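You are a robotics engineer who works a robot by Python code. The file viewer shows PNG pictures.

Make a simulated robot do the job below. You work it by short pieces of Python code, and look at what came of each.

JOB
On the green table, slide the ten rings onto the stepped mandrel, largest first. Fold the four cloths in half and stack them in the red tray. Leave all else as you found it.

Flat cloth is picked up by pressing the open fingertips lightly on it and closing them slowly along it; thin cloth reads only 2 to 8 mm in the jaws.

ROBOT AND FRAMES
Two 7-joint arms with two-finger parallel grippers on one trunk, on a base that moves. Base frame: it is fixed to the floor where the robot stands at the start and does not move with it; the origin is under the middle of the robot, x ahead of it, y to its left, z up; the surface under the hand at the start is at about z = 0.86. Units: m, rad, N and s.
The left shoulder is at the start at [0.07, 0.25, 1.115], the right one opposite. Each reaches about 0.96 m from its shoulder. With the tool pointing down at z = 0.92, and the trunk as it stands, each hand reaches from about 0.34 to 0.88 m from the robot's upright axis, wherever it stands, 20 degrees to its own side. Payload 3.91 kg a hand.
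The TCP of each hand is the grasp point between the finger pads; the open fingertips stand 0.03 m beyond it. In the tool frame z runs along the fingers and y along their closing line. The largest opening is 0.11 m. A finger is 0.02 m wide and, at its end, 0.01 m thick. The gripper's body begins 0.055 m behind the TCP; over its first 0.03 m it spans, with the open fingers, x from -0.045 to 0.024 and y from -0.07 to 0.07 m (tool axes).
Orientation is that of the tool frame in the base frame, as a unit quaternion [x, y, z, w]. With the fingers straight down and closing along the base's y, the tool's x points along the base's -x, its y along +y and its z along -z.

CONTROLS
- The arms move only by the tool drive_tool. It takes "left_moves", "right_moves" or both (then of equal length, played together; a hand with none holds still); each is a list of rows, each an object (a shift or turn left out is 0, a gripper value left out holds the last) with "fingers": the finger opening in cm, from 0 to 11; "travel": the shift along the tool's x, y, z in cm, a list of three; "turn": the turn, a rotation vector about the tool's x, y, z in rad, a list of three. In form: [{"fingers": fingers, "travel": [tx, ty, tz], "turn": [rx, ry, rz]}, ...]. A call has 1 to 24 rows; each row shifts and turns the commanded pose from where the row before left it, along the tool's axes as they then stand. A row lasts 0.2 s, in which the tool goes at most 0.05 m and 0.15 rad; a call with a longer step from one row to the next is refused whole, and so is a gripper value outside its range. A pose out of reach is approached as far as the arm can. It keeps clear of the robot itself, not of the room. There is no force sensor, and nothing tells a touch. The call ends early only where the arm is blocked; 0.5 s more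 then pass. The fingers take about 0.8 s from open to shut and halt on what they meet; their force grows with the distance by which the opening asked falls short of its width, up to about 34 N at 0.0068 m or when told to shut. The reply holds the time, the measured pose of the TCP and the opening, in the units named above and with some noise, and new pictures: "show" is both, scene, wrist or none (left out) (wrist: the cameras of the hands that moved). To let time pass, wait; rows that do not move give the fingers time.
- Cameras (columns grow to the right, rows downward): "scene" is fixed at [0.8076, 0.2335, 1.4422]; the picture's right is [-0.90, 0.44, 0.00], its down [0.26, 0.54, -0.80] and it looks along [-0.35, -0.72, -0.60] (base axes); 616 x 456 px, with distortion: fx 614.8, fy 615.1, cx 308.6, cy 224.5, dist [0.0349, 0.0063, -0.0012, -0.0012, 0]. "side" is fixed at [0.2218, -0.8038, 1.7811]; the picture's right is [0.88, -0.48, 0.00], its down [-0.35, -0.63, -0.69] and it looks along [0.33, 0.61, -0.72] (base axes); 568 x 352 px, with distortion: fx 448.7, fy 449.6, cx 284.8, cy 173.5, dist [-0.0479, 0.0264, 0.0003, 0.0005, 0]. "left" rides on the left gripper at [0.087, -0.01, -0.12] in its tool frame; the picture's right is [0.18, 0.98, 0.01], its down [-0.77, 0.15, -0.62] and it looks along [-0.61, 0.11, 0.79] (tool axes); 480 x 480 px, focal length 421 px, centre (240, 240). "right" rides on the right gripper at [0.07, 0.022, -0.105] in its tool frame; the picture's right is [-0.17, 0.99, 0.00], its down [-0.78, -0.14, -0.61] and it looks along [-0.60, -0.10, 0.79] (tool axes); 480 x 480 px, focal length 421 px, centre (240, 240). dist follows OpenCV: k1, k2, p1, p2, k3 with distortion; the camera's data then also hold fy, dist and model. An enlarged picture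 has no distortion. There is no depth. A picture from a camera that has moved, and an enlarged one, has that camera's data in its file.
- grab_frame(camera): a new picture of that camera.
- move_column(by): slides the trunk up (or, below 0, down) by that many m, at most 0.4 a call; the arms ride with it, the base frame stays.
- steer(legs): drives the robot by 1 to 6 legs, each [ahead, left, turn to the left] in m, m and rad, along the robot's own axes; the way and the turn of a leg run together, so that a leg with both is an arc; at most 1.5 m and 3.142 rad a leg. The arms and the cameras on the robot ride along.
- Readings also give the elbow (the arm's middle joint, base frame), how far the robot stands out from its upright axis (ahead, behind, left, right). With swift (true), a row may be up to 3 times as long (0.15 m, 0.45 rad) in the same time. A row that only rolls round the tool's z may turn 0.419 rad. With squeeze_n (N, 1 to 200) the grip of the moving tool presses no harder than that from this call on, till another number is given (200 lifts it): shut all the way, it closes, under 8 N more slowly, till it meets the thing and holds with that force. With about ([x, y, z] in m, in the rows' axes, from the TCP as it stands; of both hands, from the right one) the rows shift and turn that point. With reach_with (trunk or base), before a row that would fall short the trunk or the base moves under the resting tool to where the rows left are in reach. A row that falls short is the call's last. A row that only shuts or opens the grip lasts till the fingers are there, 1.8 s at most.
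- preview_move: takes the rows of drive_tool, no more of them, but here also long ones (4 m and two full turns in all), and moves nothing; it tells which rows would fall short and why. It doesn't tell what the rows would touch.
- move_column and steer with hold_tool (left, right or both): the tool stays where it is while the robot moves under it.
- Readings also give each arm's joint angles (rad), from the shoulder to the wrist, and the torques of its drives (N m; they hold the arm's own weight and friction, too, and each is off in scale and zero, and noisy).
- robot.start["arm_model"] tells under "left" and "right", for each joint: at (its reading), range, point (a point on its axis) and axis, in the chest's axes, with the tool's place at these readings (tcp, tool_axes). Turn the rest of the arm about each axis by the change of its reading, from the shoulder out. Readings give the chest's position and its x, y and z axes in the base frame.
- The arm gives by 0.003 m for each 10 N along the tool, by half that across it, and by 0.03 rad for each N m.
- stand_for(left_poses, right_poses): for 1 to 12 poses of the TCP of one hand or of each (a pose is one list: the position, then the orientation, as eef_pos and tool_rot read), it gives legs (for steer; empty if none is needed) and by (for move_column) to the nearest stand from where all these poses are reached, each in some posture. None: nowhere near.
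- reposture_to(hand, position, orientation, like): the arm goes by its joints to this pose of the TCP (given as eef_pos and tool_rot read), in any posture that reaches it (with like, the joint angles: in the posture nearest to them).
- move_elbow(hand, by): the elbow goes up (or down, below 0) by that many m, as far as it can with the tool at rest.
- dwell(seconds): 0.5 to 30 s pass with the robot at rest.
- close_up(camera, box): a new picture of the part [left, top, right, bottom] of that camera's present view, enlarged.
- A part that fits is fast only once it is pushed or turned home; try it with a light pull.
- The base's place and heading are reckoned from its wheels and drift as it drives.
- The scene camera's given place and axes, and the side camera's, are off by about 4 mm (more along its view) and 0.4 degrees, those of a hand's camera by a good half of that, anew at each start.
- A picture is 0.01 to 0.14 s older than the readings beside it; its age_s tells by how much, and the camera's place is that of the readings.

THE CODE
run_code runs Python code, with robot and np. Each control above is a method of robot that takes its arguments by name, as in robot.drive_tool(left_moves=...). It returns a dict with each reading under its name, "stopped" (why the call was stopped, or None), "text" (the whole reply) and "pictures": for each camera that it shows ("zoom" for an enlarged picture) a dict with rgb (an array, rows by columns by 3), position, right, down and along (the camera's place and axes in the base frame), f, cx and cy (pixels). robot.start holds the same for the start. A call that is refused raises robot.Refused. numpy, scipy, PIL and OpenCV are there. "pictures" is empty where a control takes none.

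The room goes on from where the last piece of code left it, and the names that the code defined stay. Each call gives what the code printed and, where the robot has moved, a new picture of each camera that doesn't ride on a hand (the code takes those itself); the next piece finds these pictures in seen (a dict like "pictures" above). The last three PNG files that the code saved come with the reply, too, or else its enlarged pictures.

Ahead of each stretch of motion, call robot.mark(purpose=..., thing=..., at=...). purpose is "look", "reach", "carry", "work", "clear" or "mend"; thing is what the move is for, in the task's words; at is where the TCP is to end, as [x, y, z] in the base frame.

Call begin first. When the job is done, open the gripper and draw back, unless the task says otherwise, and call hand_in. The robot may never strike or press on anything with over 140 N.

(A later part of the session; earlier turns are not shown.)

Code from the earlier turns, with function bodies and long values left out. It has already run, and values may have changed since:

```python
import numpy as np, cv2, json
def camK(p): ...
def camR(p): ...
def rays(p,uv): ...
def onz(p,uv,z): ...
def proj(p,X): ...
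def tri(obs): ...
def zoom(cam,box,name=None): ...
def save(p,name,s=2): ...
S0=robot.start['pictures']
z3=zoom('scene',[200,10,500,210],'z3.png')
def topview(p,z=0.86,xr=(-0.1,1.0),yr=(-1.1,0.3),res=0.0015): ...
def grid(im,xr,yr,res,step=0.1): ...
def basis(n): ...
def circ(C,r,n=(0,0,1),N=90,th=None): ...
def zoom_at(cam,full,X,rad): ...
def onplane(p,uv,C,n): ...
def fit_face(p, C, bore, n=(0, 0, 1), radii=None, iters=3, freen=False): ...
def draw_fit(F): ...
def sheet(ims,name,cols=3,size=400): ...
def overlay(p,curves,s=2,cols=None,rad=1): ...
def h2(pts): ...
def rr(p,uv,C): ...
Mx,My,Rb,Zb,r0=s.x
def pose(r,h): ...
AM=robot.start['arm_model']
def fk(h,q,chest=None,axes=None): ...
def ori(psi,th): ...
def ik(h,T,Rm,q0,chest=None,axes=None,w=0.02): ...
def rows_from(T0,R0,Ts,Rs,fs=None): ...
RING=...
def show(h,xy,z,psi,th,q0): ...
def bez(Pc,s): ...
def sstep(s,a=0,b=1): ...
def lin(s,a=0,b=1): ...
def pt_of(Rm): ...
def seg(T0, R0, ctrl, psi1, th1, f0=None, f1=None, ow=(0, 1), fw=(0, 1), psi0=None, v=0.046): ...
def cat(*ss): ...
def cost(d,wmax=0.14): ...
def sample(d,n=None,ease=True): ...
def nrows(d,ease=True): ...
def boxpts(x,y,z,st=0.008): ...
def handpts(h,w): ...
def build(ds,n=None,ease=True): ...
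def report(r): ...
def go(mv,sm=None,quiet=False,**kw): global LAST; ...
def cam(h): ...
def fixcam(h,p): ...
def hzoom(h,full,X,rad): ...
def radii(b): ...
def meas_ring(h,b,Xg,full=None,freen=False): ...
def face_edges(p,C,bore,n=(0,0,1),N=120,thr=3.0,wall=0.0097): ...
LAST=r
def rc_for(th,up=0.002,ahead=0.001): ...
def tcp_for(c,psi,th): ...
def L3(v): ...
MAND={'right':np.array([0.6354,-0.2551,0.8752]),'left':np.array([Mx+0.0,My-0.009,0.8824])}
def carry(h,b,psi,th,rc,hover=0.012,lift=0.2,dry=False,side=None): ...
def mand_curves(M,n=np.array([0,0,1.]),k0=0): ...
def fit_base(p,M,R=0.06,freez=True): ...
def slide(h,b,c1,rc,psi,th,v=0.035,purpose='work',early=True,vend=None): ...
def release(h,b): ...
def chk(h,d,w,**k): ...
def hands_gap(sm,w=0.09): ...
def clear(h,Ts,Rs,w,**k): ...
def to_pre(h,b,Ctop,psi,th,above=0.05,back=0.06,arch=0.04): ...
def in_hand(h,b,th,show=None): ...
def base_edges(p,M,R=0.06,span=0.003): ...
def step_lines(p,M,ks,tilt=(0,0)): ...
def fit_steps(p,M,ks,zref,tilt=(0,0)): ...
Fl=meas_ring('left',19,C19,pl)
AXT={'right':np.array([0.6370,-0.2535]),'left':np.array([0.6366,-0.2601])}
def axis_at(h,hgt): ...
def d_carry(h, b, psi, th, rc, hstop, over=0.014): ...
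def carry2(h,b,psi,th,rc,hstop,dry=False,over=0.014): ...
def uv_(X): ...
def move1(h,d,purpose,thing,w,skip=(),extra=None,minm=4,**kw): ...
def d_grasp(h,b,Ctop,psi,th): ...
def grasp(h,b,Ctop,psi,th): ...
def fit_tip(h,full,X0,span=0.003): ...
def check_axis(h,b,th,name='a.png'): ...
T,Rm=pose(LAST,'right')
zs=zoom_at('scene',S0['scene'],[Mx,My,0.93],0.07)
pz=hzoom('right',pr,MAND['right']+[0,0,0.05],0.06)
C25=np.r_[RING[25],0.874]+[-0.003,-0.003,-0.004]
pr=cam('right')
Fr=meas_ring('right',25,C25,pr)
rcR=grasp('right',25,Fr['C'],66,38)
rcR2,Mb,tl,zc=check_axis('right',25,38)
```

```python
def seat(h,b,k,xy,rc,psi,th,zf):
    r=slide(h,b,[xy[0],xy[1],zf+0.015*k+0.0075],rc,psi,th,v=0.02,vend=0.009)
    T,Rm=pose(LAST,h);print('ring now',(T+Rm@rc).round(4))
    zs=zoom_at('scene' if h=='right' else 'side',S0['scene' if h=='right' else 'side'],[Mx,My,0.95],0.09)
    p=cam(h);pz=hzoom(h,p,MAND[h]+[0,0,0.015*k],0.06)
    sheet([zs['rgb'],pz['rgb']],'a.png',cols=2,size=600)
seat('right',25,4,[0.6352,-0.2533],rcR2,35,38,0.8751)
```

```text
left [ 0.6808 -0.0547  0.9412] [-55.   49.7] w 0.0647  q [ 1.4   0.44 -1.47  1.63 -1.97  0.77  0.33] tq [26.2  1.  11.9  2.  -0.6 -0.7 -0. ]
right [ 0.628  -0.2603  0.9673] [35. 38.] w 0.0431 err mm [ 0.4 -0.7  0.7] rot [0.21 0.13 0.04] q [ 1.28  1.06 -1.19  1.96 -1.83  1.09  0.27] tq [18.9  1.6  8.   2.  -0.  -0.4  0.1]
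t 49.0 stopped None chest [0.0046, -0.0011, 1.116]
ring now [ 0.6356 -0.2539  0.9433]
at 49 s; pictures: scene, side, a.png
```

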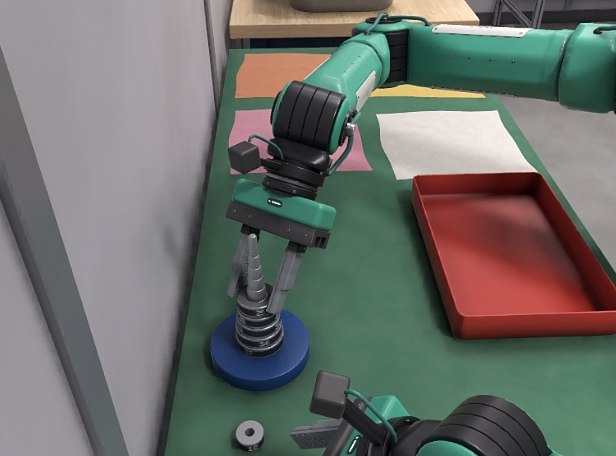

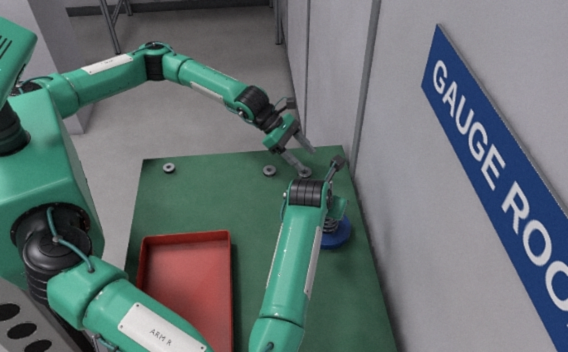

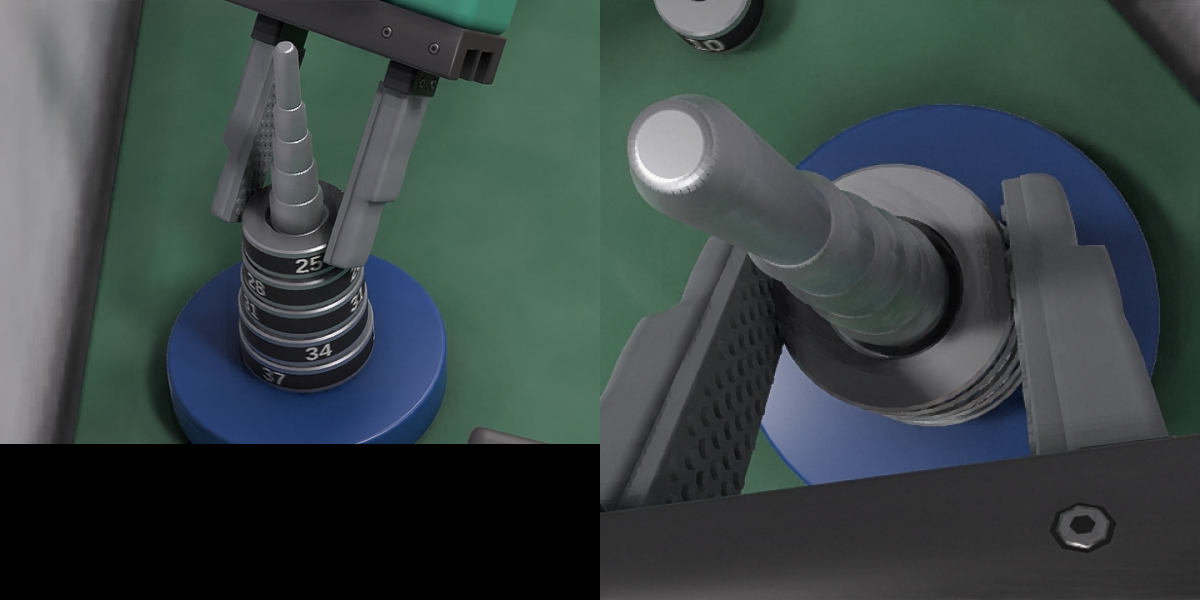

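```python
for psi in(10,35): show('right',RING[22],0.867,psi,38,LAST['right_joint angles'])
release('right',25)
C22=np.r_[RING[22],0.874]+[-0.001,-0.004,-0.005]
r=move1('right',to_pre('right',22,C22,25,38,above=0.05),'reach','ring 22',0.066)
pr=cam('right');Fr=meas_ring('right',22,C22,pr)
sheet([pr['rgb'],draw_fit(Fr)],'a.png',cols=2,size=600)
```

```text
right [ 0.46 -0.55] 0.867 10 38 q [ 1.2   1.86 -1.51  2.09 -1.71  0.6   0.12] err 0.0000 0.000 elbow [-0.02 -0.64  1.15] wrist [ 0.33 -0.57  1.04]
right [ 0.46 -0.55] 0.867 35 38 q [ 1.35  1.82 -1.62  1.93 -1.17  0.76 -0.74] err 0.0000 0.000 elbow [-0.01 -0.64  1.13] wrist [ 0.35 -0.62  1.04]
9 {'fing': 'mand 8 tray 140 ring 37 tab 51 wall 62', 'body': 'mand 26 tray 118 ring 100 tab 97 wall 61', 'cam': 'mand 49 tray 238 ring 177 tab 191 wall 74'} gap 0.126
left [ 0.6809 -0.0547  0.941 ] [-55.   49.7] w 0.0647  q [ 1.4   0.44 -1.47  1.63 -1.97  0.77  0.33] tq [26.5  1.  12.   2.4 -0.6 -0.7  0.1]
right [ 0.4454 -0.5583  0.9348] [25.2 38.3] w 0.0671 err mm [-0.2 -0.9 -1. ] rot [ 0.42 -0.19  0.17] q [ 1.16  1.89 -1.35  2.01 -1.25  0.74 -0.45] tq [ 3.3  7.9  8.8 -0.  -0.  -0.5  0. ]
t 52.0 stopped None chest [0.0033, -0.0017, 1.1149]
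right 22 top centre [ 0.4555 -0.5543  0.8691] n [0. 0. 1.] mad 0.020 n 215 free di 22.98 do 40.38
at 52 s; pictures: scene, side, a.png
```

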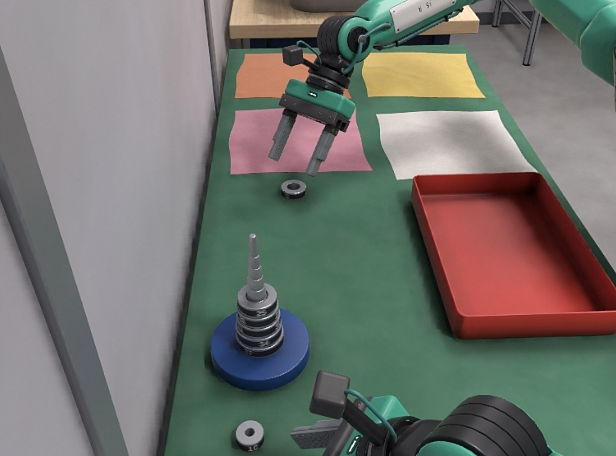

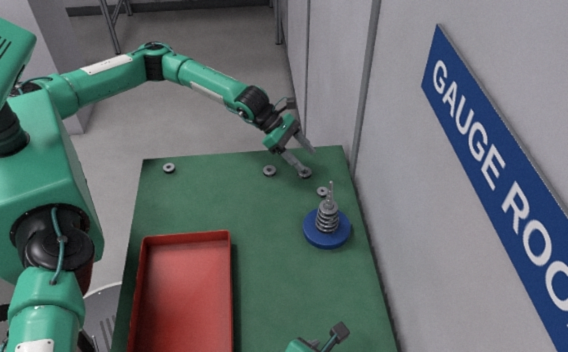

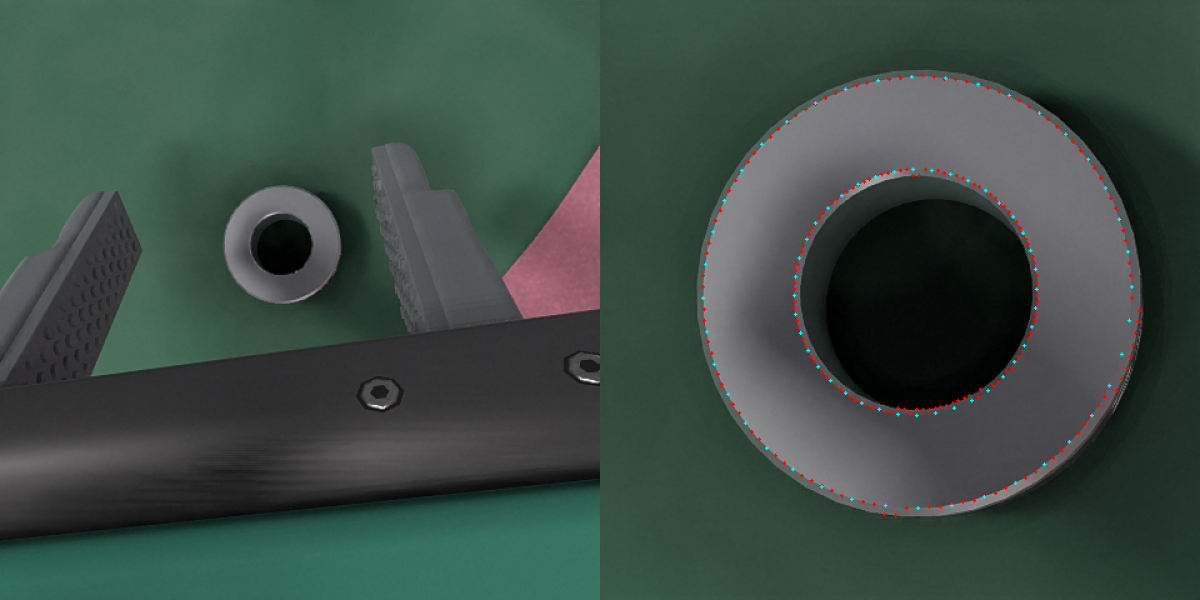

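```python
rcR=grasp('right',22,Fr['C'],25,38)
assert abs(LAST['right_grip_width']-0.041)<0.003 and np.linalg.norm(rcR-rc_for(38))<0.003
rcR[1]=-0.0007
r=carry2('right',22,35,38,rcR,0.075+0.048,over=0.02)
rcR2,Mb,tl,zc=check_axis('right',22,38)
```

```text
4 {'fing': 'mand 256 tray 130 ring 424 tab 1 wall 113', 'body': 'mand 315 tray 100 ring 450 tab 47 wall 117', 'cam': 'mand 350 tray 211 ring 486 tab 141 wall 125'} gap 0.443
left [ 0.6808 -0.0547  0.9411] [-55.   49.7] w 0.0647  q [ 1.4   0.44 -1.47  1.63 -1.97  0.77  0.33] tq [26.7  0.7 12.2  2.2 -0.6 -0.7  0. ]
right [ 0.4472 -0.5581  0.8859] [24.7 38.1] w 0.0409 err mm [ 0.4  0.3 -0. ] rot [-0.28 -0.19 -0.31] q [ 1.1   1.85 -1.43  2.   -1.3   0.6  -0.46] tq [ 4.   9.8  8.2  0.8  0.  -0.5  0.1]
t 53.5 stopped None chest [0.0033, -0.0018, 1.1149]
right 22 top centre [ 0.4549 -0.5539  0.8693] n [ 0.009 -0.011  1.   ] mad 0.021 n 212 free di 23.00 do 40.40
in tool [-8.   -0.84 24.38] nominal [-7.4   0.   25.05]
16 {'fing': 'mand 26 tray 136 ring 212 tab 1 wall 66', 'body': 'mand 97 tray 99 ring 292 tab 46 wall 55', 'cam': 'mand 164 tray 211 ring 354 tab 142 wall 69', 'ring': 'mand 22 tray 171 ring 215 tab 10 wall 100'} gap 0.125
left [ 0.6809 -0.0547  0.9411] [-55.   49.7] w 0.0647  q [ 1.4   0.44 -1.47  1.63 -1.97  0.77  0.33] tq [26.6  1.4 11.9  2.2 -0.7 -0.7  0. ]
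right [ 0.6289 -0.2592  1.029 ] [35.1 37.8] w 0.0409 err mm [-0.6  0.4 -1.1] rot [-0.07  0.16  0.08] q [ 1.31  1.02 -1.05  1.94 -1.77  1.25  0.26] tq [22.   2.9  9.1  0.9 -0.2 -0.6  0. ]
t 57.1 stopped None chest [0.0045, -0.0011, 1.1151]
right 22 top centre [ 0.636  -0.2534  1.0125] n [ 0.022 -0.012  1.   ] mad 0.023 n 207 free di 22.99 do 40.40
in tool [-7.57 -0.76 24.54] nominal [-7.4   0.   25.05]
foot [ 0.635  -0.2526  0.8749] n 117 mad 0.06
tip [ 0.6364 -0.2543  1.0369] r 0.00265 score 108
ring [ 0.6359 -0.2533  1.005 ] tilt [ 0.0091 -0.0101] axis at ring [ 0.6361 -0.254 ]
at 57 s; pictures: scene, side, a.png
```

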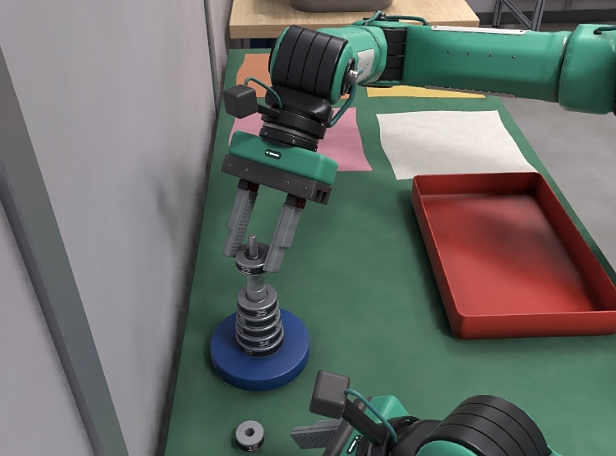

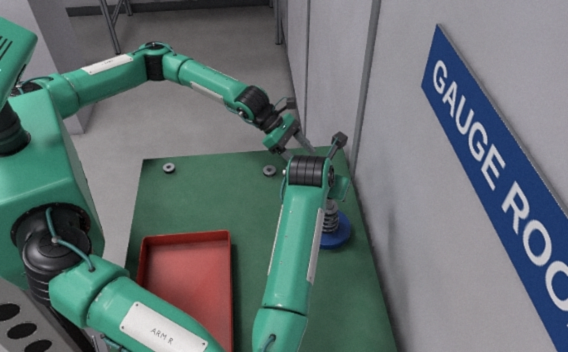

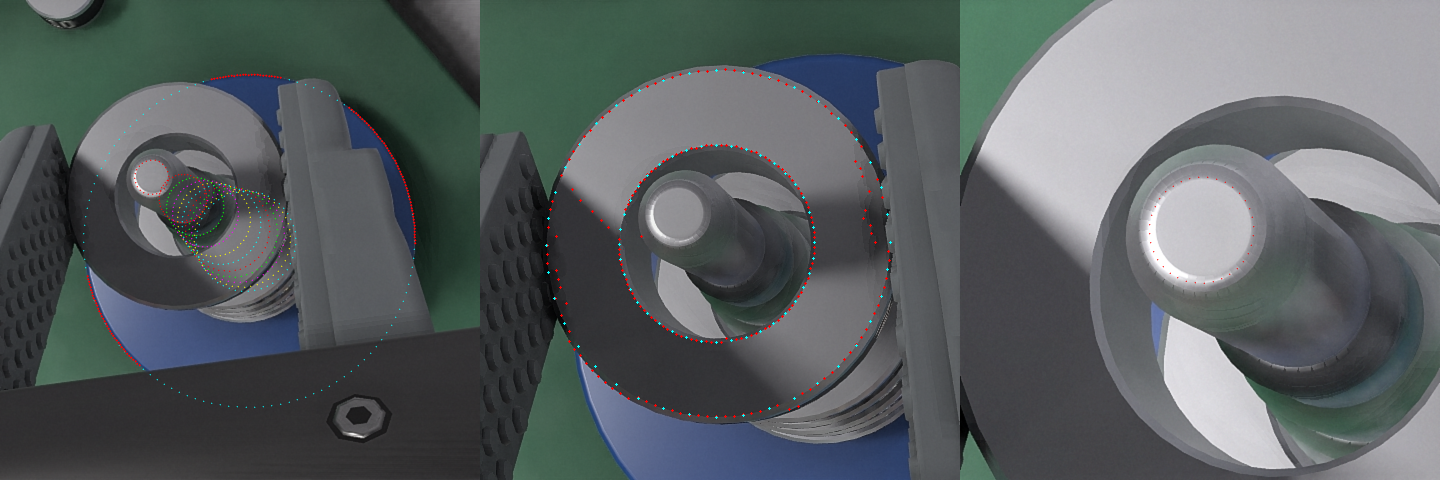

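```python
seat('right',22,5,[0.6353,-0.2534],rcR2,35,38,0.8751)
zc_=zoom('scene',[215,35,545,195]);save(zc_,'b.png',2)
```

```text
left [ 0.6808 -0.055   0.9411] [-55.   49.7] w 0.0647  q [ 1.4   0.44 -1.47  1.63 -1.97  0.77  0.33] tq [26.9  1.3 11.7  2.6 -0.6 -0.7  0. ]
right [ 0.6286 -0.2592  0.9827] [35.1 38. ] w 0.0409 err mm [0.4 0.1 1.1] rot [-0.02  0.02  0.1 ] q [ 1.22  1.04 -1.08  1.95 -1.84  1.17  0.26] tq [19.6  3.4  8.3  2.4  0.1 -0.7  0.1]
t 58.4 stopped None chest [0.0045, -0.0013, 1.1151]
ring now [ 0.6356 -0.2533  0.9587]
at 58 s; pictures: scene, side, a.png, b.png
```

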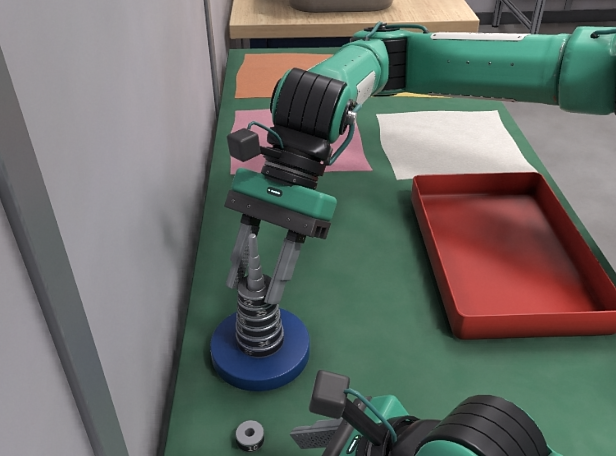

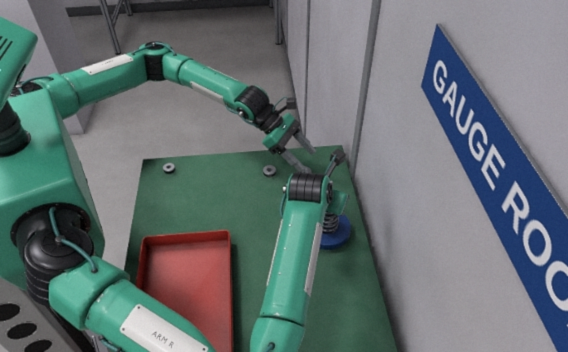

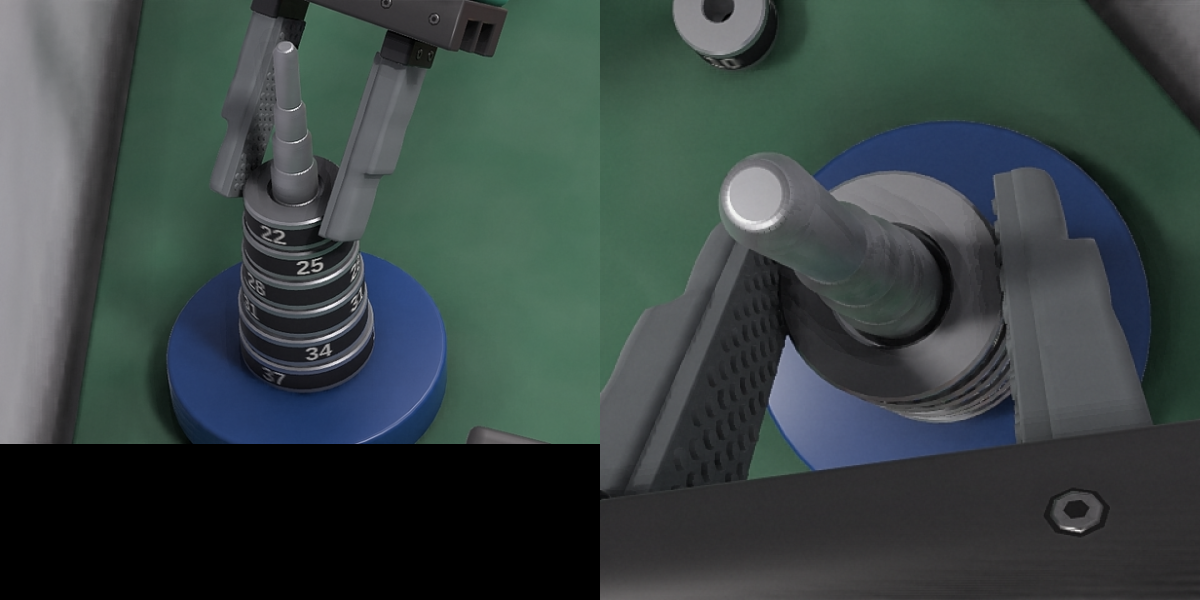

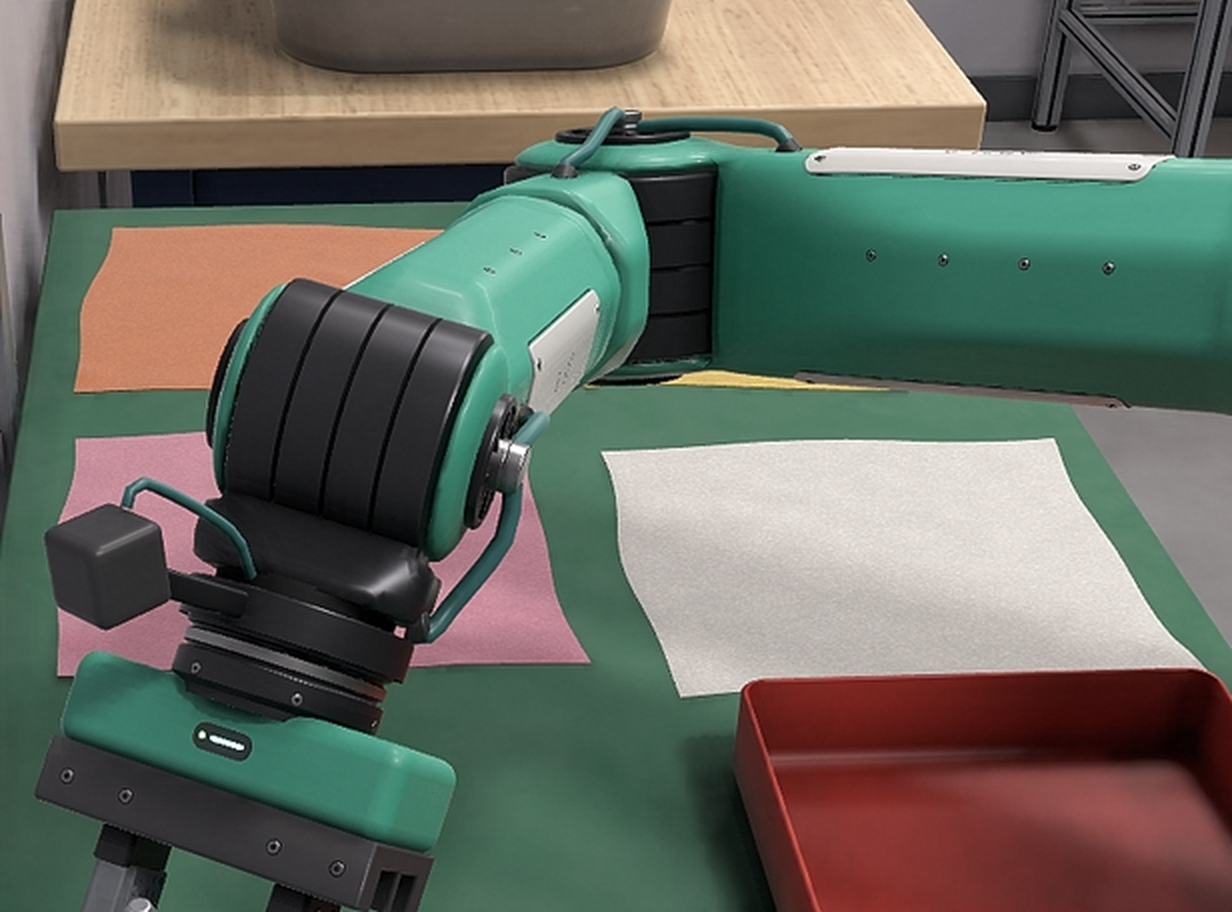

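```python
ZC=0.860
cl={'white':(zc_,h2([(602,452),(1053,438),(1205,668),(681,697)])),
    'pink':(z3,[(72,228),(319,222),(355,351),(63,358)]),
    'orange':(z3,[(93,113),(285,113),(288,202),(72,203)]),
    'yellow':(z3,[(335,113),(545,112),(575,198),(344,200)])}
for k,(p,uv) in cl.items():
    X=onz(p,np.array(uv,float),ZC);print(k,uv_(X).tolist(),'centre',uv_(X.mean(0)))
print('table right end',uv_(onz(zc_,h2([(55,210),(480,202)]),0.859)).tolist(),'near edge',uv_(onz(zc_,h2([(1075,408),(1230,655)]),0.859)).tolist())
for z in(0.86,0.9,0.94): print('bench',z,uv_(onz(zc_,h2([(55,120),(985,103)]),z)).tolist(),'tub',uv_(onz(zc_,h2([(300,66),(650,60)]),z)).tolist())
zb=zoom('scene',[200,0,616,110]);save(zb,'a.png',2)
zs=zoom('side',[0,180,230,352]);save(zs,'b.png',2)
```

```text
white [[0.4545, -0.6077], [0.202, -0.6113], [0.2009, -0.3721], [0.4524, -0.3603]] centre [[ 0.3275 -0.4878]]
pink [[0.744, -0.6397], [0.4932, -0.6399], [0.4901, -0.3927], [0.7414, -0.3948]] centre [[ 0.6172 -0.5168]]
orange [[0.7316, -0.9431], [0.5011, -0.9309], [0.5204, -0.6879], [0.7464, -0.6974]] centre [[ 0.6249 -0.8148]]
yellow [[0.4411, -0.9277], [0.1882, -0.9175], [0.2173, -0.6814], [0.4611, -0.6895]] centre [[ 0.3269 -0.8041]]
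table right end [[0.7723, -0.981], [0.4852, -0.9802]] near edge [[0.1776, -0.6496], [0.1842, -0.3845]]
bench 0.86 [[0.7807, -1.1543], [0.0903, -1.1546]] tub [[0.5972, -1.266], [0.3242, -1.2659]]
bench 0.9 [[0.7719, -1.0387], [0.129, -1.0389]] tub [[0.601, -1.1427], [0.3468, -1.1426]]
bench 0.94 [[0.7632, -0.923], [0.1676, -0.9232]] tub [[0.6049, -1.0193], [0.3694, -1.0192]]
at 58 s; pictures: a.png, b.png
```

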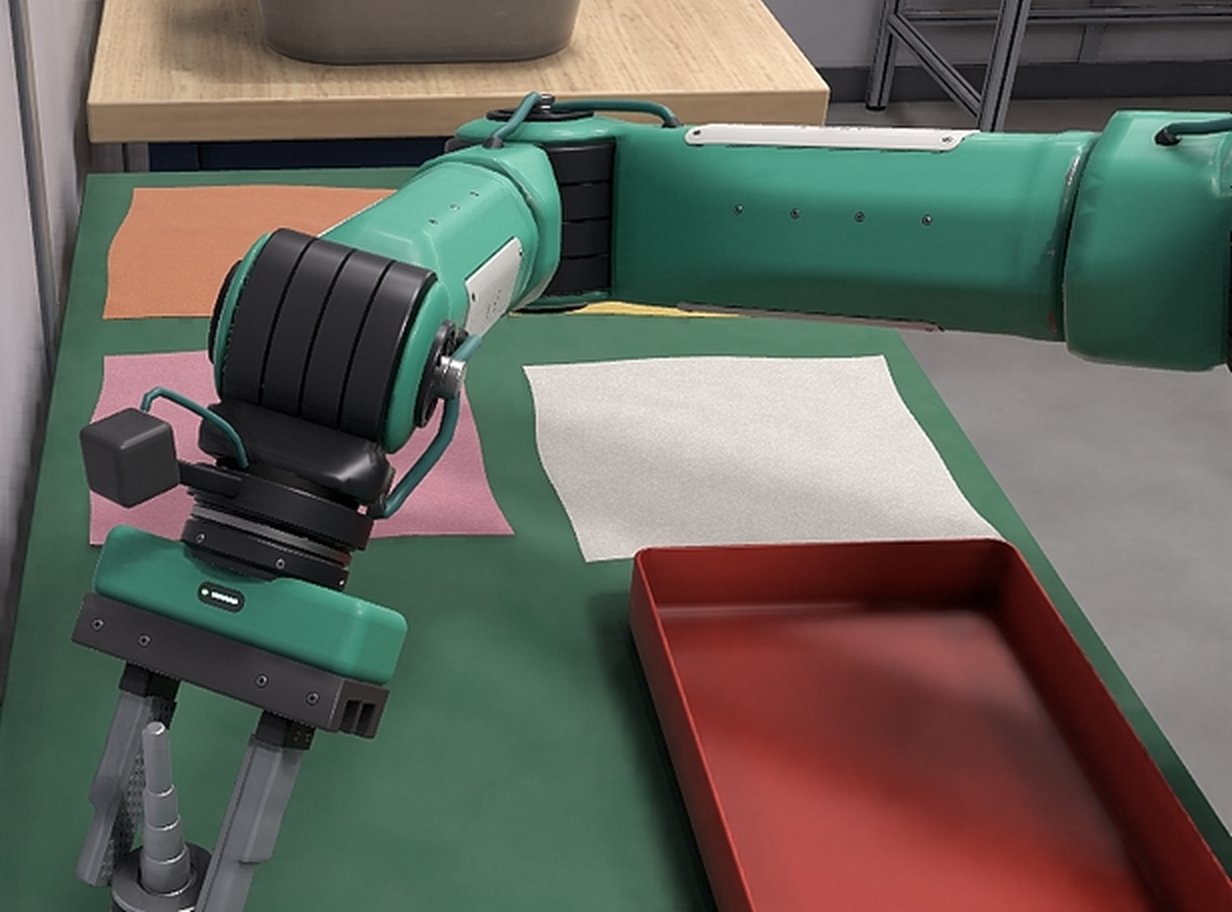

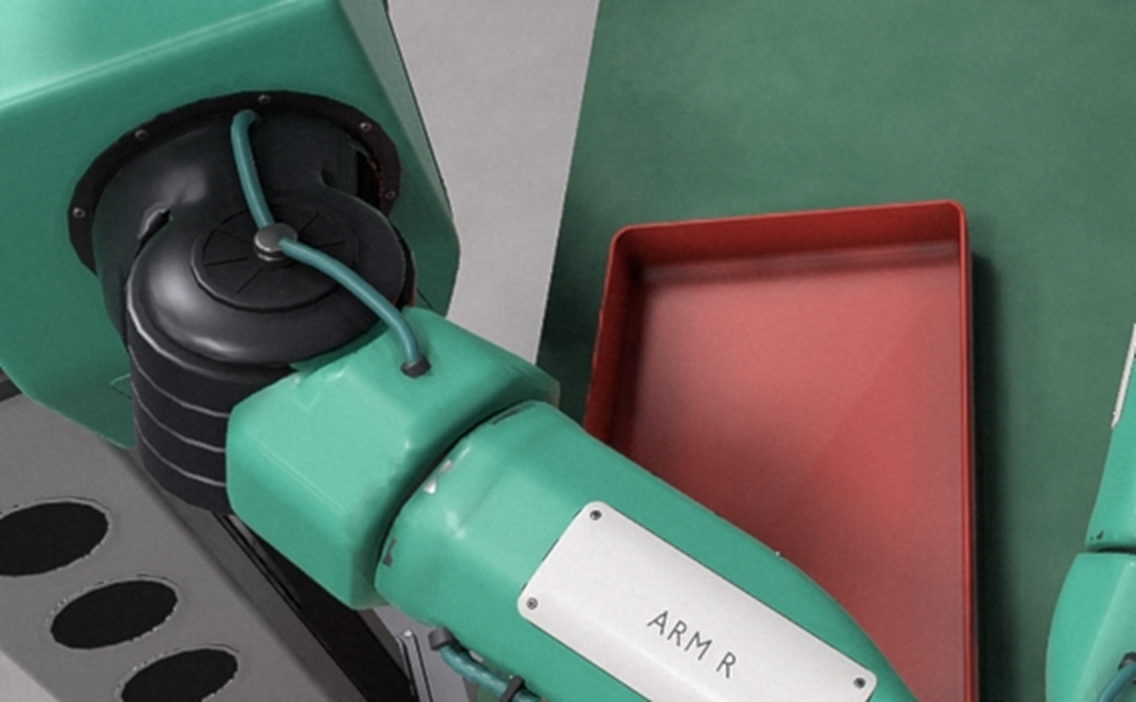

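```python
CL={'white':(0.3275,-0.4878),'pink':(0.6172,-0.5168),'yellow':(0.3269,-0.8041),'orange':(0.6249,-0.8148),'tray1':(0.28,-0.147),'tray2':(0.40,-0.147)}
def rel_pose(h,u,v,z,stand,lean,dz):
    u0,v0,hd=stand;c,s=np.cos(np.radians(hd)),np.sin(np.radians(hd))
    du,dv=u-u0,v-v0;x=c*du+s*dv;y=-s*du+c*dv
    Rm=ori((-90 if h=='left' else 90)-hd,lean)
    return np.array([x,y,z-dz])-Rm[:,2]*0.03,Rm
def test_stand(stand,lean=10,dz=0.1,verbose=False):
    worst=9
    for h,sg in(('left',1),('right',-1)):
        rg=np.array(AM[h]['range'])
        for k,(u,v) in CL.items():
            for z in(0.86,1.04):
                T,Rm=rel_pose(h,u,v+sg*0.1,z,stand,lean,dz)
                q,e,er=ik(h,T,Rm,[1.5,0.5,-1.35,1.7,-1.5,1.5,0],chest=[0.004,-0.001,1.115],axes=np.eye(3))
                m=np.minimum(q-rg[:,0],rg[:,1]-q);pts=fk(h,q,[0.004,-0.001,1.115],np.eye(3))[2]
                if verbose and z==0.86: print(h,k,z,T.round(2),q.round(2),'e %.3f'%e,'elbow',pts[3].round(2))
                worst=min(worst,m.min() if e<0.002 else -e*10)
    return worst
for st in[(0,-0.48,0),(-0.04,-0.48,0),(-0.08,-0.48,0),(-0.04,-0.52,0),(-0.04,-0.52,8),(-0.04,-0.56,10),(-0.04,-0.44,-8)]:
    print(st,round(test_stand(st),2))
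test_stand((-0.04,-0.5,0),verbose=True)
```

```text
(0, -0.48, 0) -0.02
(-0.04, -0.48, 0) 0.02
(-0.08, -0.48, 0) -0.16
(-0.04, -0.52, 0) 0.09
(-0.04, -0.52, 8) -0.15
(-0.04, -0.56, 10) -0.06
(-0.04, -0.44, -8) 0.04
left white 0.86 [0.37 0.12 0.79] [ 1.19  0.79 -1.63  2.33 -1.99  1.34 -0.01] e 0.000 elbow [0.35 0.52 1.  ]
left pink 0.86 [0.66 0.09 0.79] [ 1.31  0.45 -1.53  1.39 -1.68  1.32 -0.64] e 0.000 elbow [0.43 0.41 1.02]
left yellow 0.86 [ 0.37 -0.2   0.79] [ 1.26 -0.09 -1.68  1.73 -1.93  1.38  0.28] e 0.000 elbow [0.45 0.2  0.99]
left orange 0.86 [ 0.66 -0.21  0.79] [ 1.33 -0.31 -1.55  0.62 -1.67  1.3  -0.65] e 0.000 elbow [0.43 0.11 1.03]
left tray1 0.86 [0.32 0.46 0.79] [ 1.21  1.75 -1.7   2.24 -1.66  1.07 -1.11] e 0.000 elbow [0.02 0.65 1.13]
left tray2 0.86 [0.44 0.46 0.79] [ 1.22  1.47 -1.58  1.96 -1.58  1.17 -1.11] e 0.000 elbow [0.13 0.65 1.09]
right white 0.86 [ 0.37 -0.09  0.79] [ 1.19  0.71 -1.64  2.3  -2.    1.36  0.04] e 0.000 elbow [ 0.36 -0.5   1.  ]
right pink 0.86 [ 0.66 -0.12  0.79] [ 1.3   0.52 -1.52  1.42 -1.67  1.32 -0.69] e 0.000 elbow [ 0.41 -0.43  1.02]
right yellow 0.86 [ 0.37 -0.41  0.79] [ 1.2   1.57 -1.65  2.22 -1.7   1.12 -0.93] e 0.000 elbow [ 0.09 -0.65  1.11]
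right orange 0.86 [ 0.66 -0.42  0.79] [ 1.25  0.92 -1.43  1.27 -1.55  1.35 -1.26] e 0.000 elbow [ 0.31 -0.56  1.04]
right tray1 0.86 [0.32 0.25 0.79] [ 1.25 -0.23 -1.71  1.68 -1.95  1.38  0.37] e 0.000 elbow [ 0.43 -0.14  0.99]
right tray2 0.86 [0.44 0.25 0.79] [ 1.29 -0.19 -1.66  1.42 -1.84  1.32  0.06] e 0.000 elbow [ 0.44 -0.15  1.01]
at 58 s; pictures: none, as the robot has not moved
```

```python
release('right',22)
T0,R0_=pose(LAST,'right');f=R0_[:,2]*[1,1,0];f/=np.linalg.norm(f)
W=np.array([0.43,-0.36,1.03])
dR=seg(T0,R0_,[T0-f*0.045+[0,0,0.02],T0-f*0.1+[0,0,0.04],W],70,12,LAST['right_grip_width']*100,5.0,ow=(0.3,1),fw=(0.5,0.9))
Fl=meas_ring('left',19,Fl['C'])
dL=d_grasp('left',19,Fl['C'],-55,50);chk('left',dL,0.06,skip=(19,))
mv,sm=build({'right':dR,'left':dL});print(len(mv['left_moves']),hands_gap(sm))
c=clear('right',dR['T'][12::6],dR['R'][12::6],0.06);print(c)
assert int(c['fing'].split()[1])>=5 and int(c['body'].split()[1])>=5
pv=robot.preview_move(**mv)['text'];assert 'every row is in reach' in pv,pv
mv['left_moves'].append({'fingers':2.9});mv['right_moves'].append({})
robot.mark(purpose='reach',thing='ring 19 (left hand; the right draws back)',at=L3(sm['left'][0][-1]))
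r=go(mv,sm)
rcL,Fh,pl=in_hand('left',19,50)
sheet([pl['rgb'],draw_fit(Fh)],'a.png',cols=2,size=480)
```

```text
left 19 top centre [ 0.6884 -0.065   0.8775] n [0. 0. 1.] mad 0.021 n 196 free di 19.98 do 37.38
left {'fing': 'mand 104 tray 236 ring 38 tab 2 wall 99', 'body': 'mand 169 tray 212 ring 15 tab 30 wall 131', 'cam': 'mand 219 tray 298 ring 148 tab 157 wall 148'}
8 0.129
{'fing': 'mand 7 tray 111 ring 129 tab 100 wall 64', 'body': 'mand 25 tray 178 ring 213 tab 146 wall 60', 'cam': 'mand 62 tray 253 ring 262 tab 240 wall 74'}
left [ 0.6787 -0.0528  0.8915] [-55.1  50.1] w 0.0374 err mm [-0.8 -0.5  0.1] rot [-0.08 -0.02 -0.12] q [ 1.32  0.44 -1.49  1.62 -2.05  0.7   0.33] tq [27.4  0.5 12.1  2.9 -0.6 -0.9  0.1]
right [ 0.4303 -0.3594  1.0295] [69.9 11.8] w 0.0506 err mm [ 0.3  0.6 -0.5] rot [-0.22 -0.06 -0.08] q [ 1.34  1.39 -1.    2.2  -1.32  1.68 -0.38] tq [12.7  2.6  7.1 -0.2 -0.  -0.1  0. ]
t 61.5 stopped None chest [0.0042, -0.0015, 1.1145]
left 19 top centre [ 0.6873 -0.0655  0.8775] n [-0.005 -0.002  1.   ] mad 0.021 n 198 free di 19.97 do 37.39
in tool [-6.62  0.14 25.58] nominal [-6.43  0.   25.7 ]
at 62 s; pictures: scene, side, a.png
```

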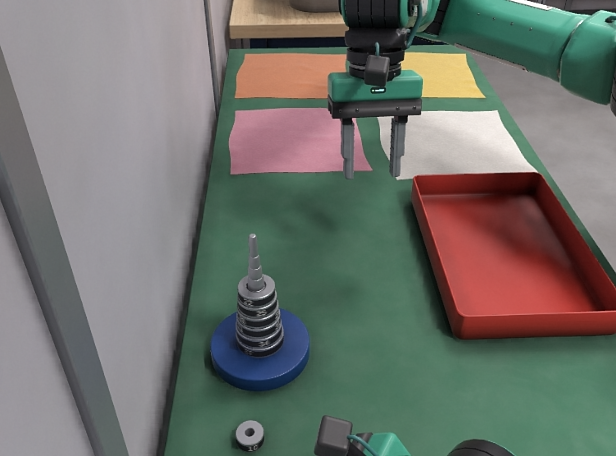

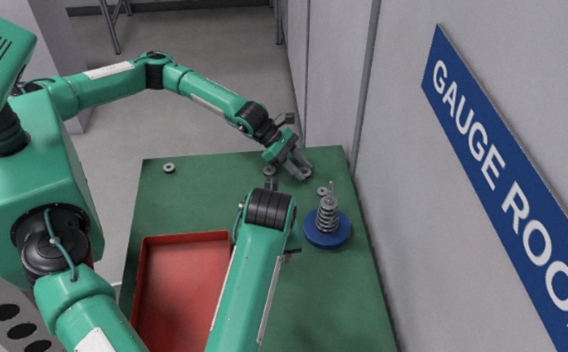

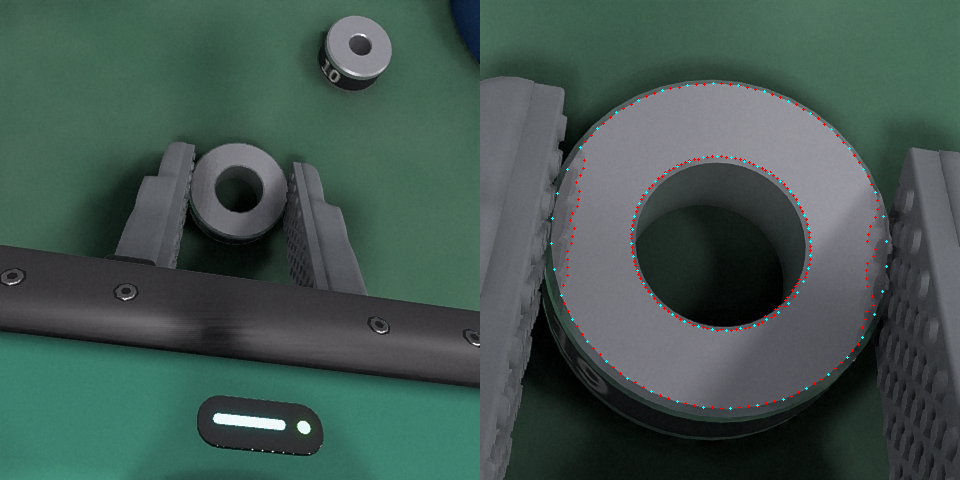

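```python
r=carry2('left',19,-55,50,rcL,0.141,over=0.022)
rcL2,Mb,tl,zc=check_axis('left',19,50)
```

```text
13 {'fing': 'mand 28 tray 246 ring 38 tab 2 wall 79', 'body': 'mand 97 tray 211 ring 15 tab 30 wall 105', 'cam': 'mand 185 tray 298 ring 148 tab 157 wall 122', 'ring': 'mand 25 tray 267 ring 49 tab 11 wall 106'} gap 0.079
left [ 0.629  -0.2475  1.0531] [-55.1  50.1] w 0.0374 err mm [0.9 0.1 0.1] rot [-0.08 -0.02 -0.12] q [ 1.61  0.01 -1.45  1.44 -2.    0.93  0.59] tq [28.   1.4 12.3  0.5 -0.7 -0.7 -0. ]
right [ 0.4302 -0.3593  1.0295] [69.9 11.8] w 0.0506  q [ 1.34  1.39 -1.    2.2  -1.32  1.68 -0.38] tq [11.8  3.3  7.1 -0.9 -0.  -0.1  0.1]
t 64.7 stopped None chest [0.0041, -0.0022, 1.1143]
left 19 top centre [ 0.6378 -0.2605  1.0394] n [-0.006 -0.002  1.   ] mad 0.020 n 198 free di 19.97 do 37.38
in tool [-6.19  0.19 25.6 ] nominal [-6.43  0.   25.7 ]
foot [ 0.6383 -0.246   0.9172] n 3 mad 0.00
tip [ 0.6354 -0.2438  1.0788] r 0.00325 score 68
ring [ 0.6378 -0.2605  1.0319] tilt [-0.0179  0.0132] axis at ring [ 0.6362 -0.2444]
at 65 s; pictures: scene, side, a.png
```

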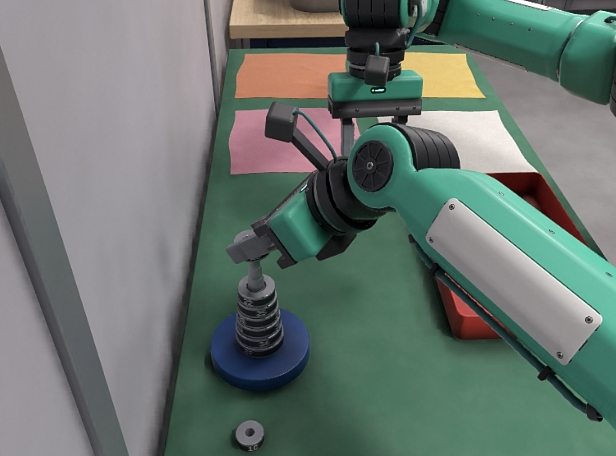

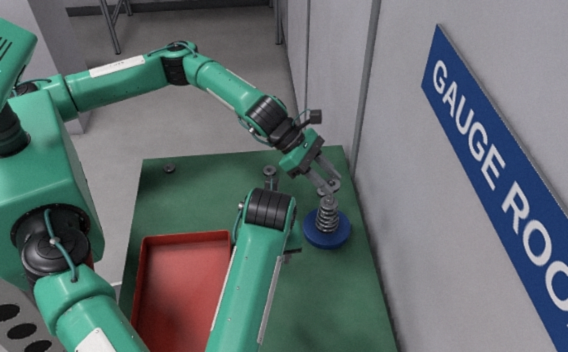

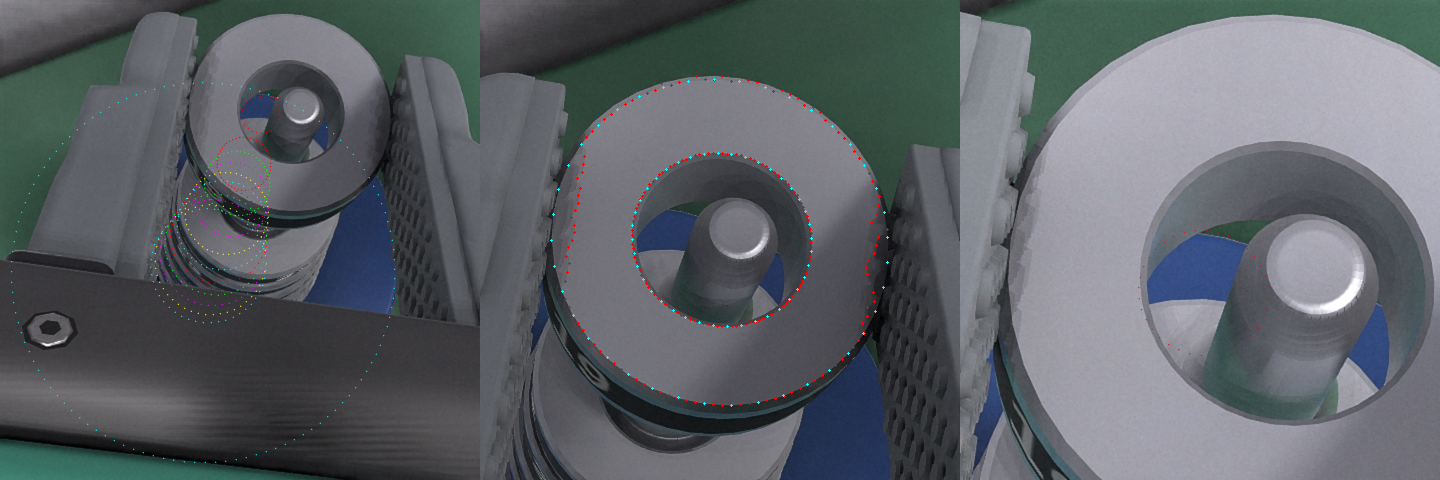

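```python
def check_tip(h,b,th,zt=None):
    rc,F,p=in_hand(h,b,th);zt=MAND[h][2]+0.162 if zt is None else zt
    tip,imt=fit_tip(h,p,np.r_[AXT[h],zt]);cen=F['C']-0.0075*F['n']
    print('ring',cen.round(4),'tip-ring mm',((tip-cen)*1000).round(2))
    sheet([p['rgb'],draw_fit(F),imt],'a.png',cols=3,size=480);return rc,tip
rcL2,tip=check_tip('left',19,50)
```

```text
left 19 top centre [ 0.6378 -0.2605  1.0394] n [-0.005 -0.002  1.   ] mad 0.022 n 199 free di 19.97 do 37.38
in tool [-6.19  0.19 25.6 ] nominal [-6.43  0.   25.7 ]
tip [ 0.6367 -0.2608  1.0446] r 0.0031 score 108
ring [ 0.6378 -0.2605  1.0319] tip-ring mm [-1.13 -0.33 12.68]
at 65 s; pictures: a.png
```

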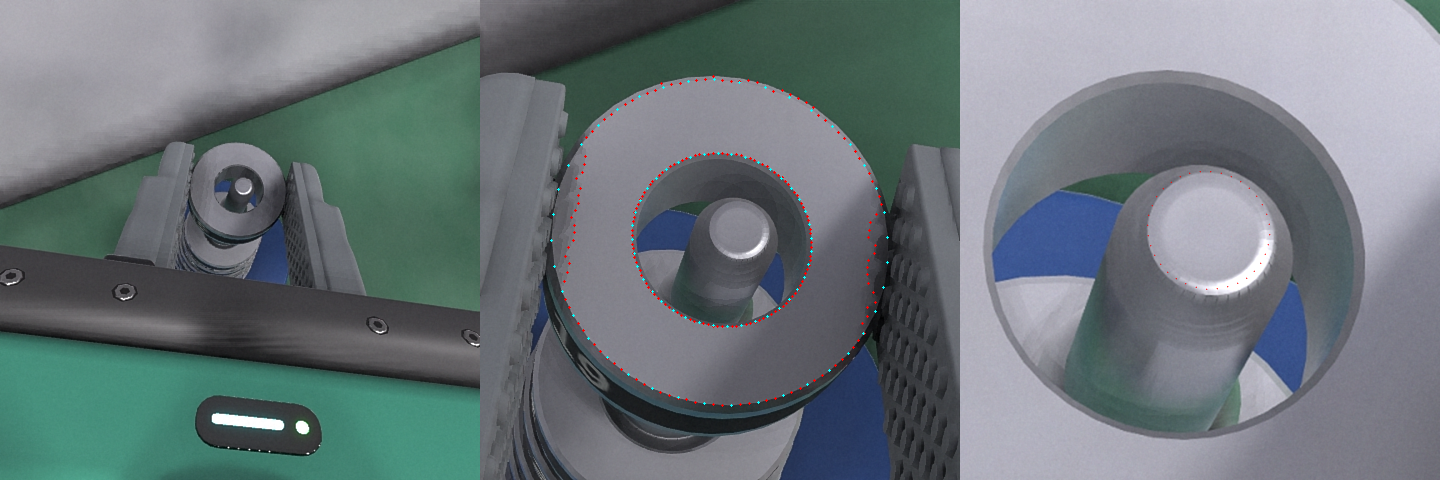

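```python
AXT['left']=np.array([0.6367,-0.2607])
seat('left',19,6,[0.6370,-0.2608],rcL2,-55,50,0.8829)
```

```text
left [ 0.628  -0.2478  1.003 ] [-54.6  50.1] w 0.0374 err mm [-0.2  0.1  1.4] rot [-0.17  0.01  0.41] q [ 1.54  0.02 -1.5   1.45 -2.09  0.88  0.65] tq [25.6 -0.  11.1  0.8 -0.8 -0.6  0.1]
right [ 0.4301 -0.3592  1.0297] [69.9 11.8] w 0.0506  q [ 1.34  1.39 -1.    2.2  -1.32  1.68 -0.38] tq [11.9  2.6  6.8 -0.8 -0.1 -0.2  0. ]
t 66.2 stopped None chest [0.0038, -0.0021, 1.1142]
ring now [ 0.6369 -0.2607  0.9818]
at 66 s; pictures: scene, side, a.png
```

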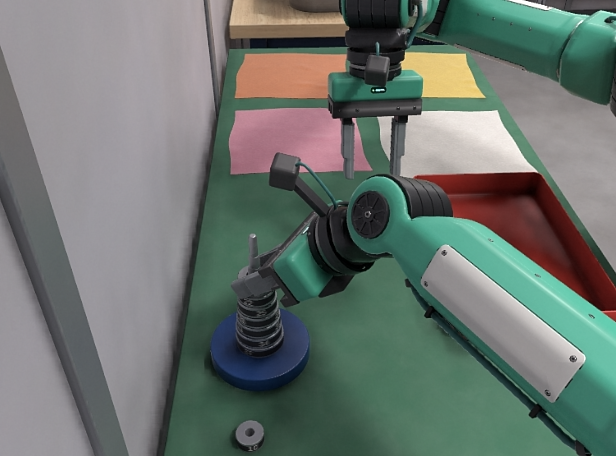

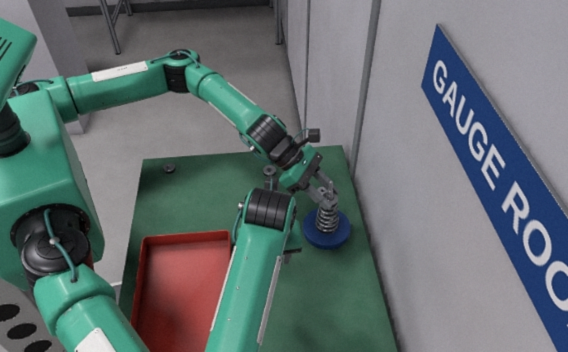

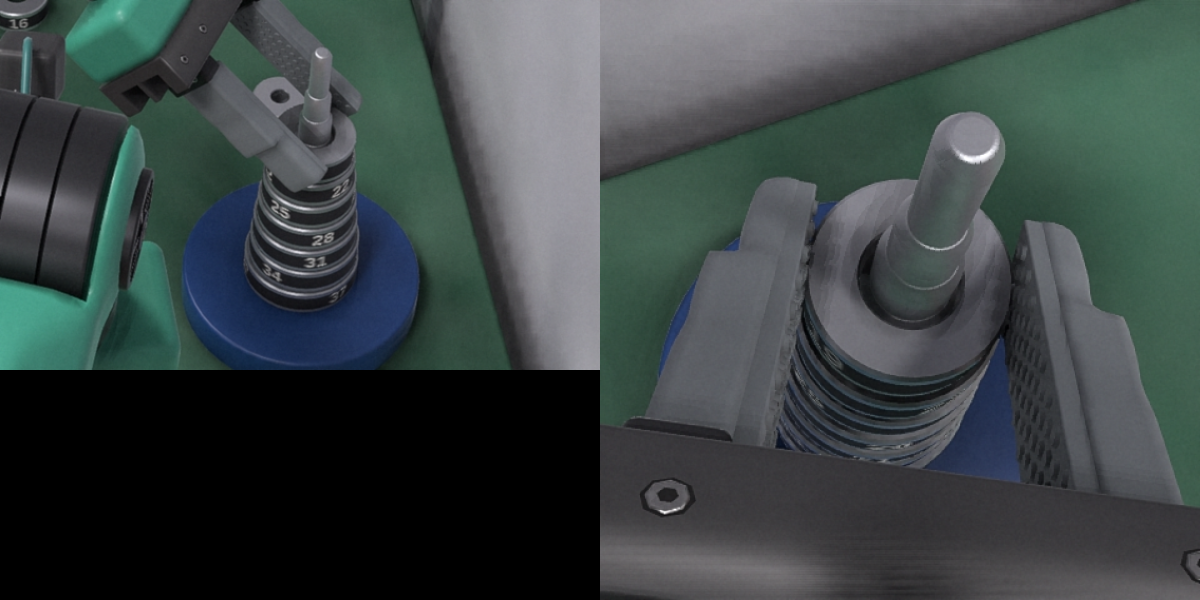

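```python
release('left',19)
C16=np.array([0.603,-0.010,0.877])
r=move1('left',to_pre('left',16,C16,-55,36,above=0.05,back=0.065),'reach','ring 16',0.058)
pl=cam('left');Fl=meas_ring('left',16,C16,pl)
zs=zoom_at('scene',S0['scene'],[Mx,My,0.95],0.1)
sheet([pl['rgb'],draw_fit(Fl),zs['rgb']],'a.png',cols=3,size=480)
```

```text
7 {'fing': 'mand 9 tray 160 ring 38 tab 52 wall 79', 'body': 'mand 47 tray 153 ring 104 tab 100 wall 111', 'cam': 'mand 102 tray 287 ring 200 tab 215 wall 128'} gap 0.107
left [ 0.5982 -0.0029  0.9434] [-55.2  36.3] w 0.0614 err mm [ 0.1  0.1 -0.7] rot [-0.22 -0.18 -0.17] q [ 1.53  0.56 -1.56  1.88 -1.87  0.98  0.44] tq [25.2  0.4 11.5  0.7 -0.7 -0.5  0.1]
right [ 0.4303 -0.3595  1.0298] [69.9 12. ] w 0.0506  q [ 1.34  1.39 -1.    2.2  -1.32  1.68 -0.38] tq [11.4  3.4  7.3 -0.7 -0.1 -0.1  0.1]
t 68.8 stopped None chest [0.0037, -0.001, 1.114]
left 16 top centre [ 0.6047 -0.0109  0.8767] n [0. 0. 1.] mad 0.021 n 159 free di 16.96 do 34.39
at 69 s; pictures: scene, side, a.png
```

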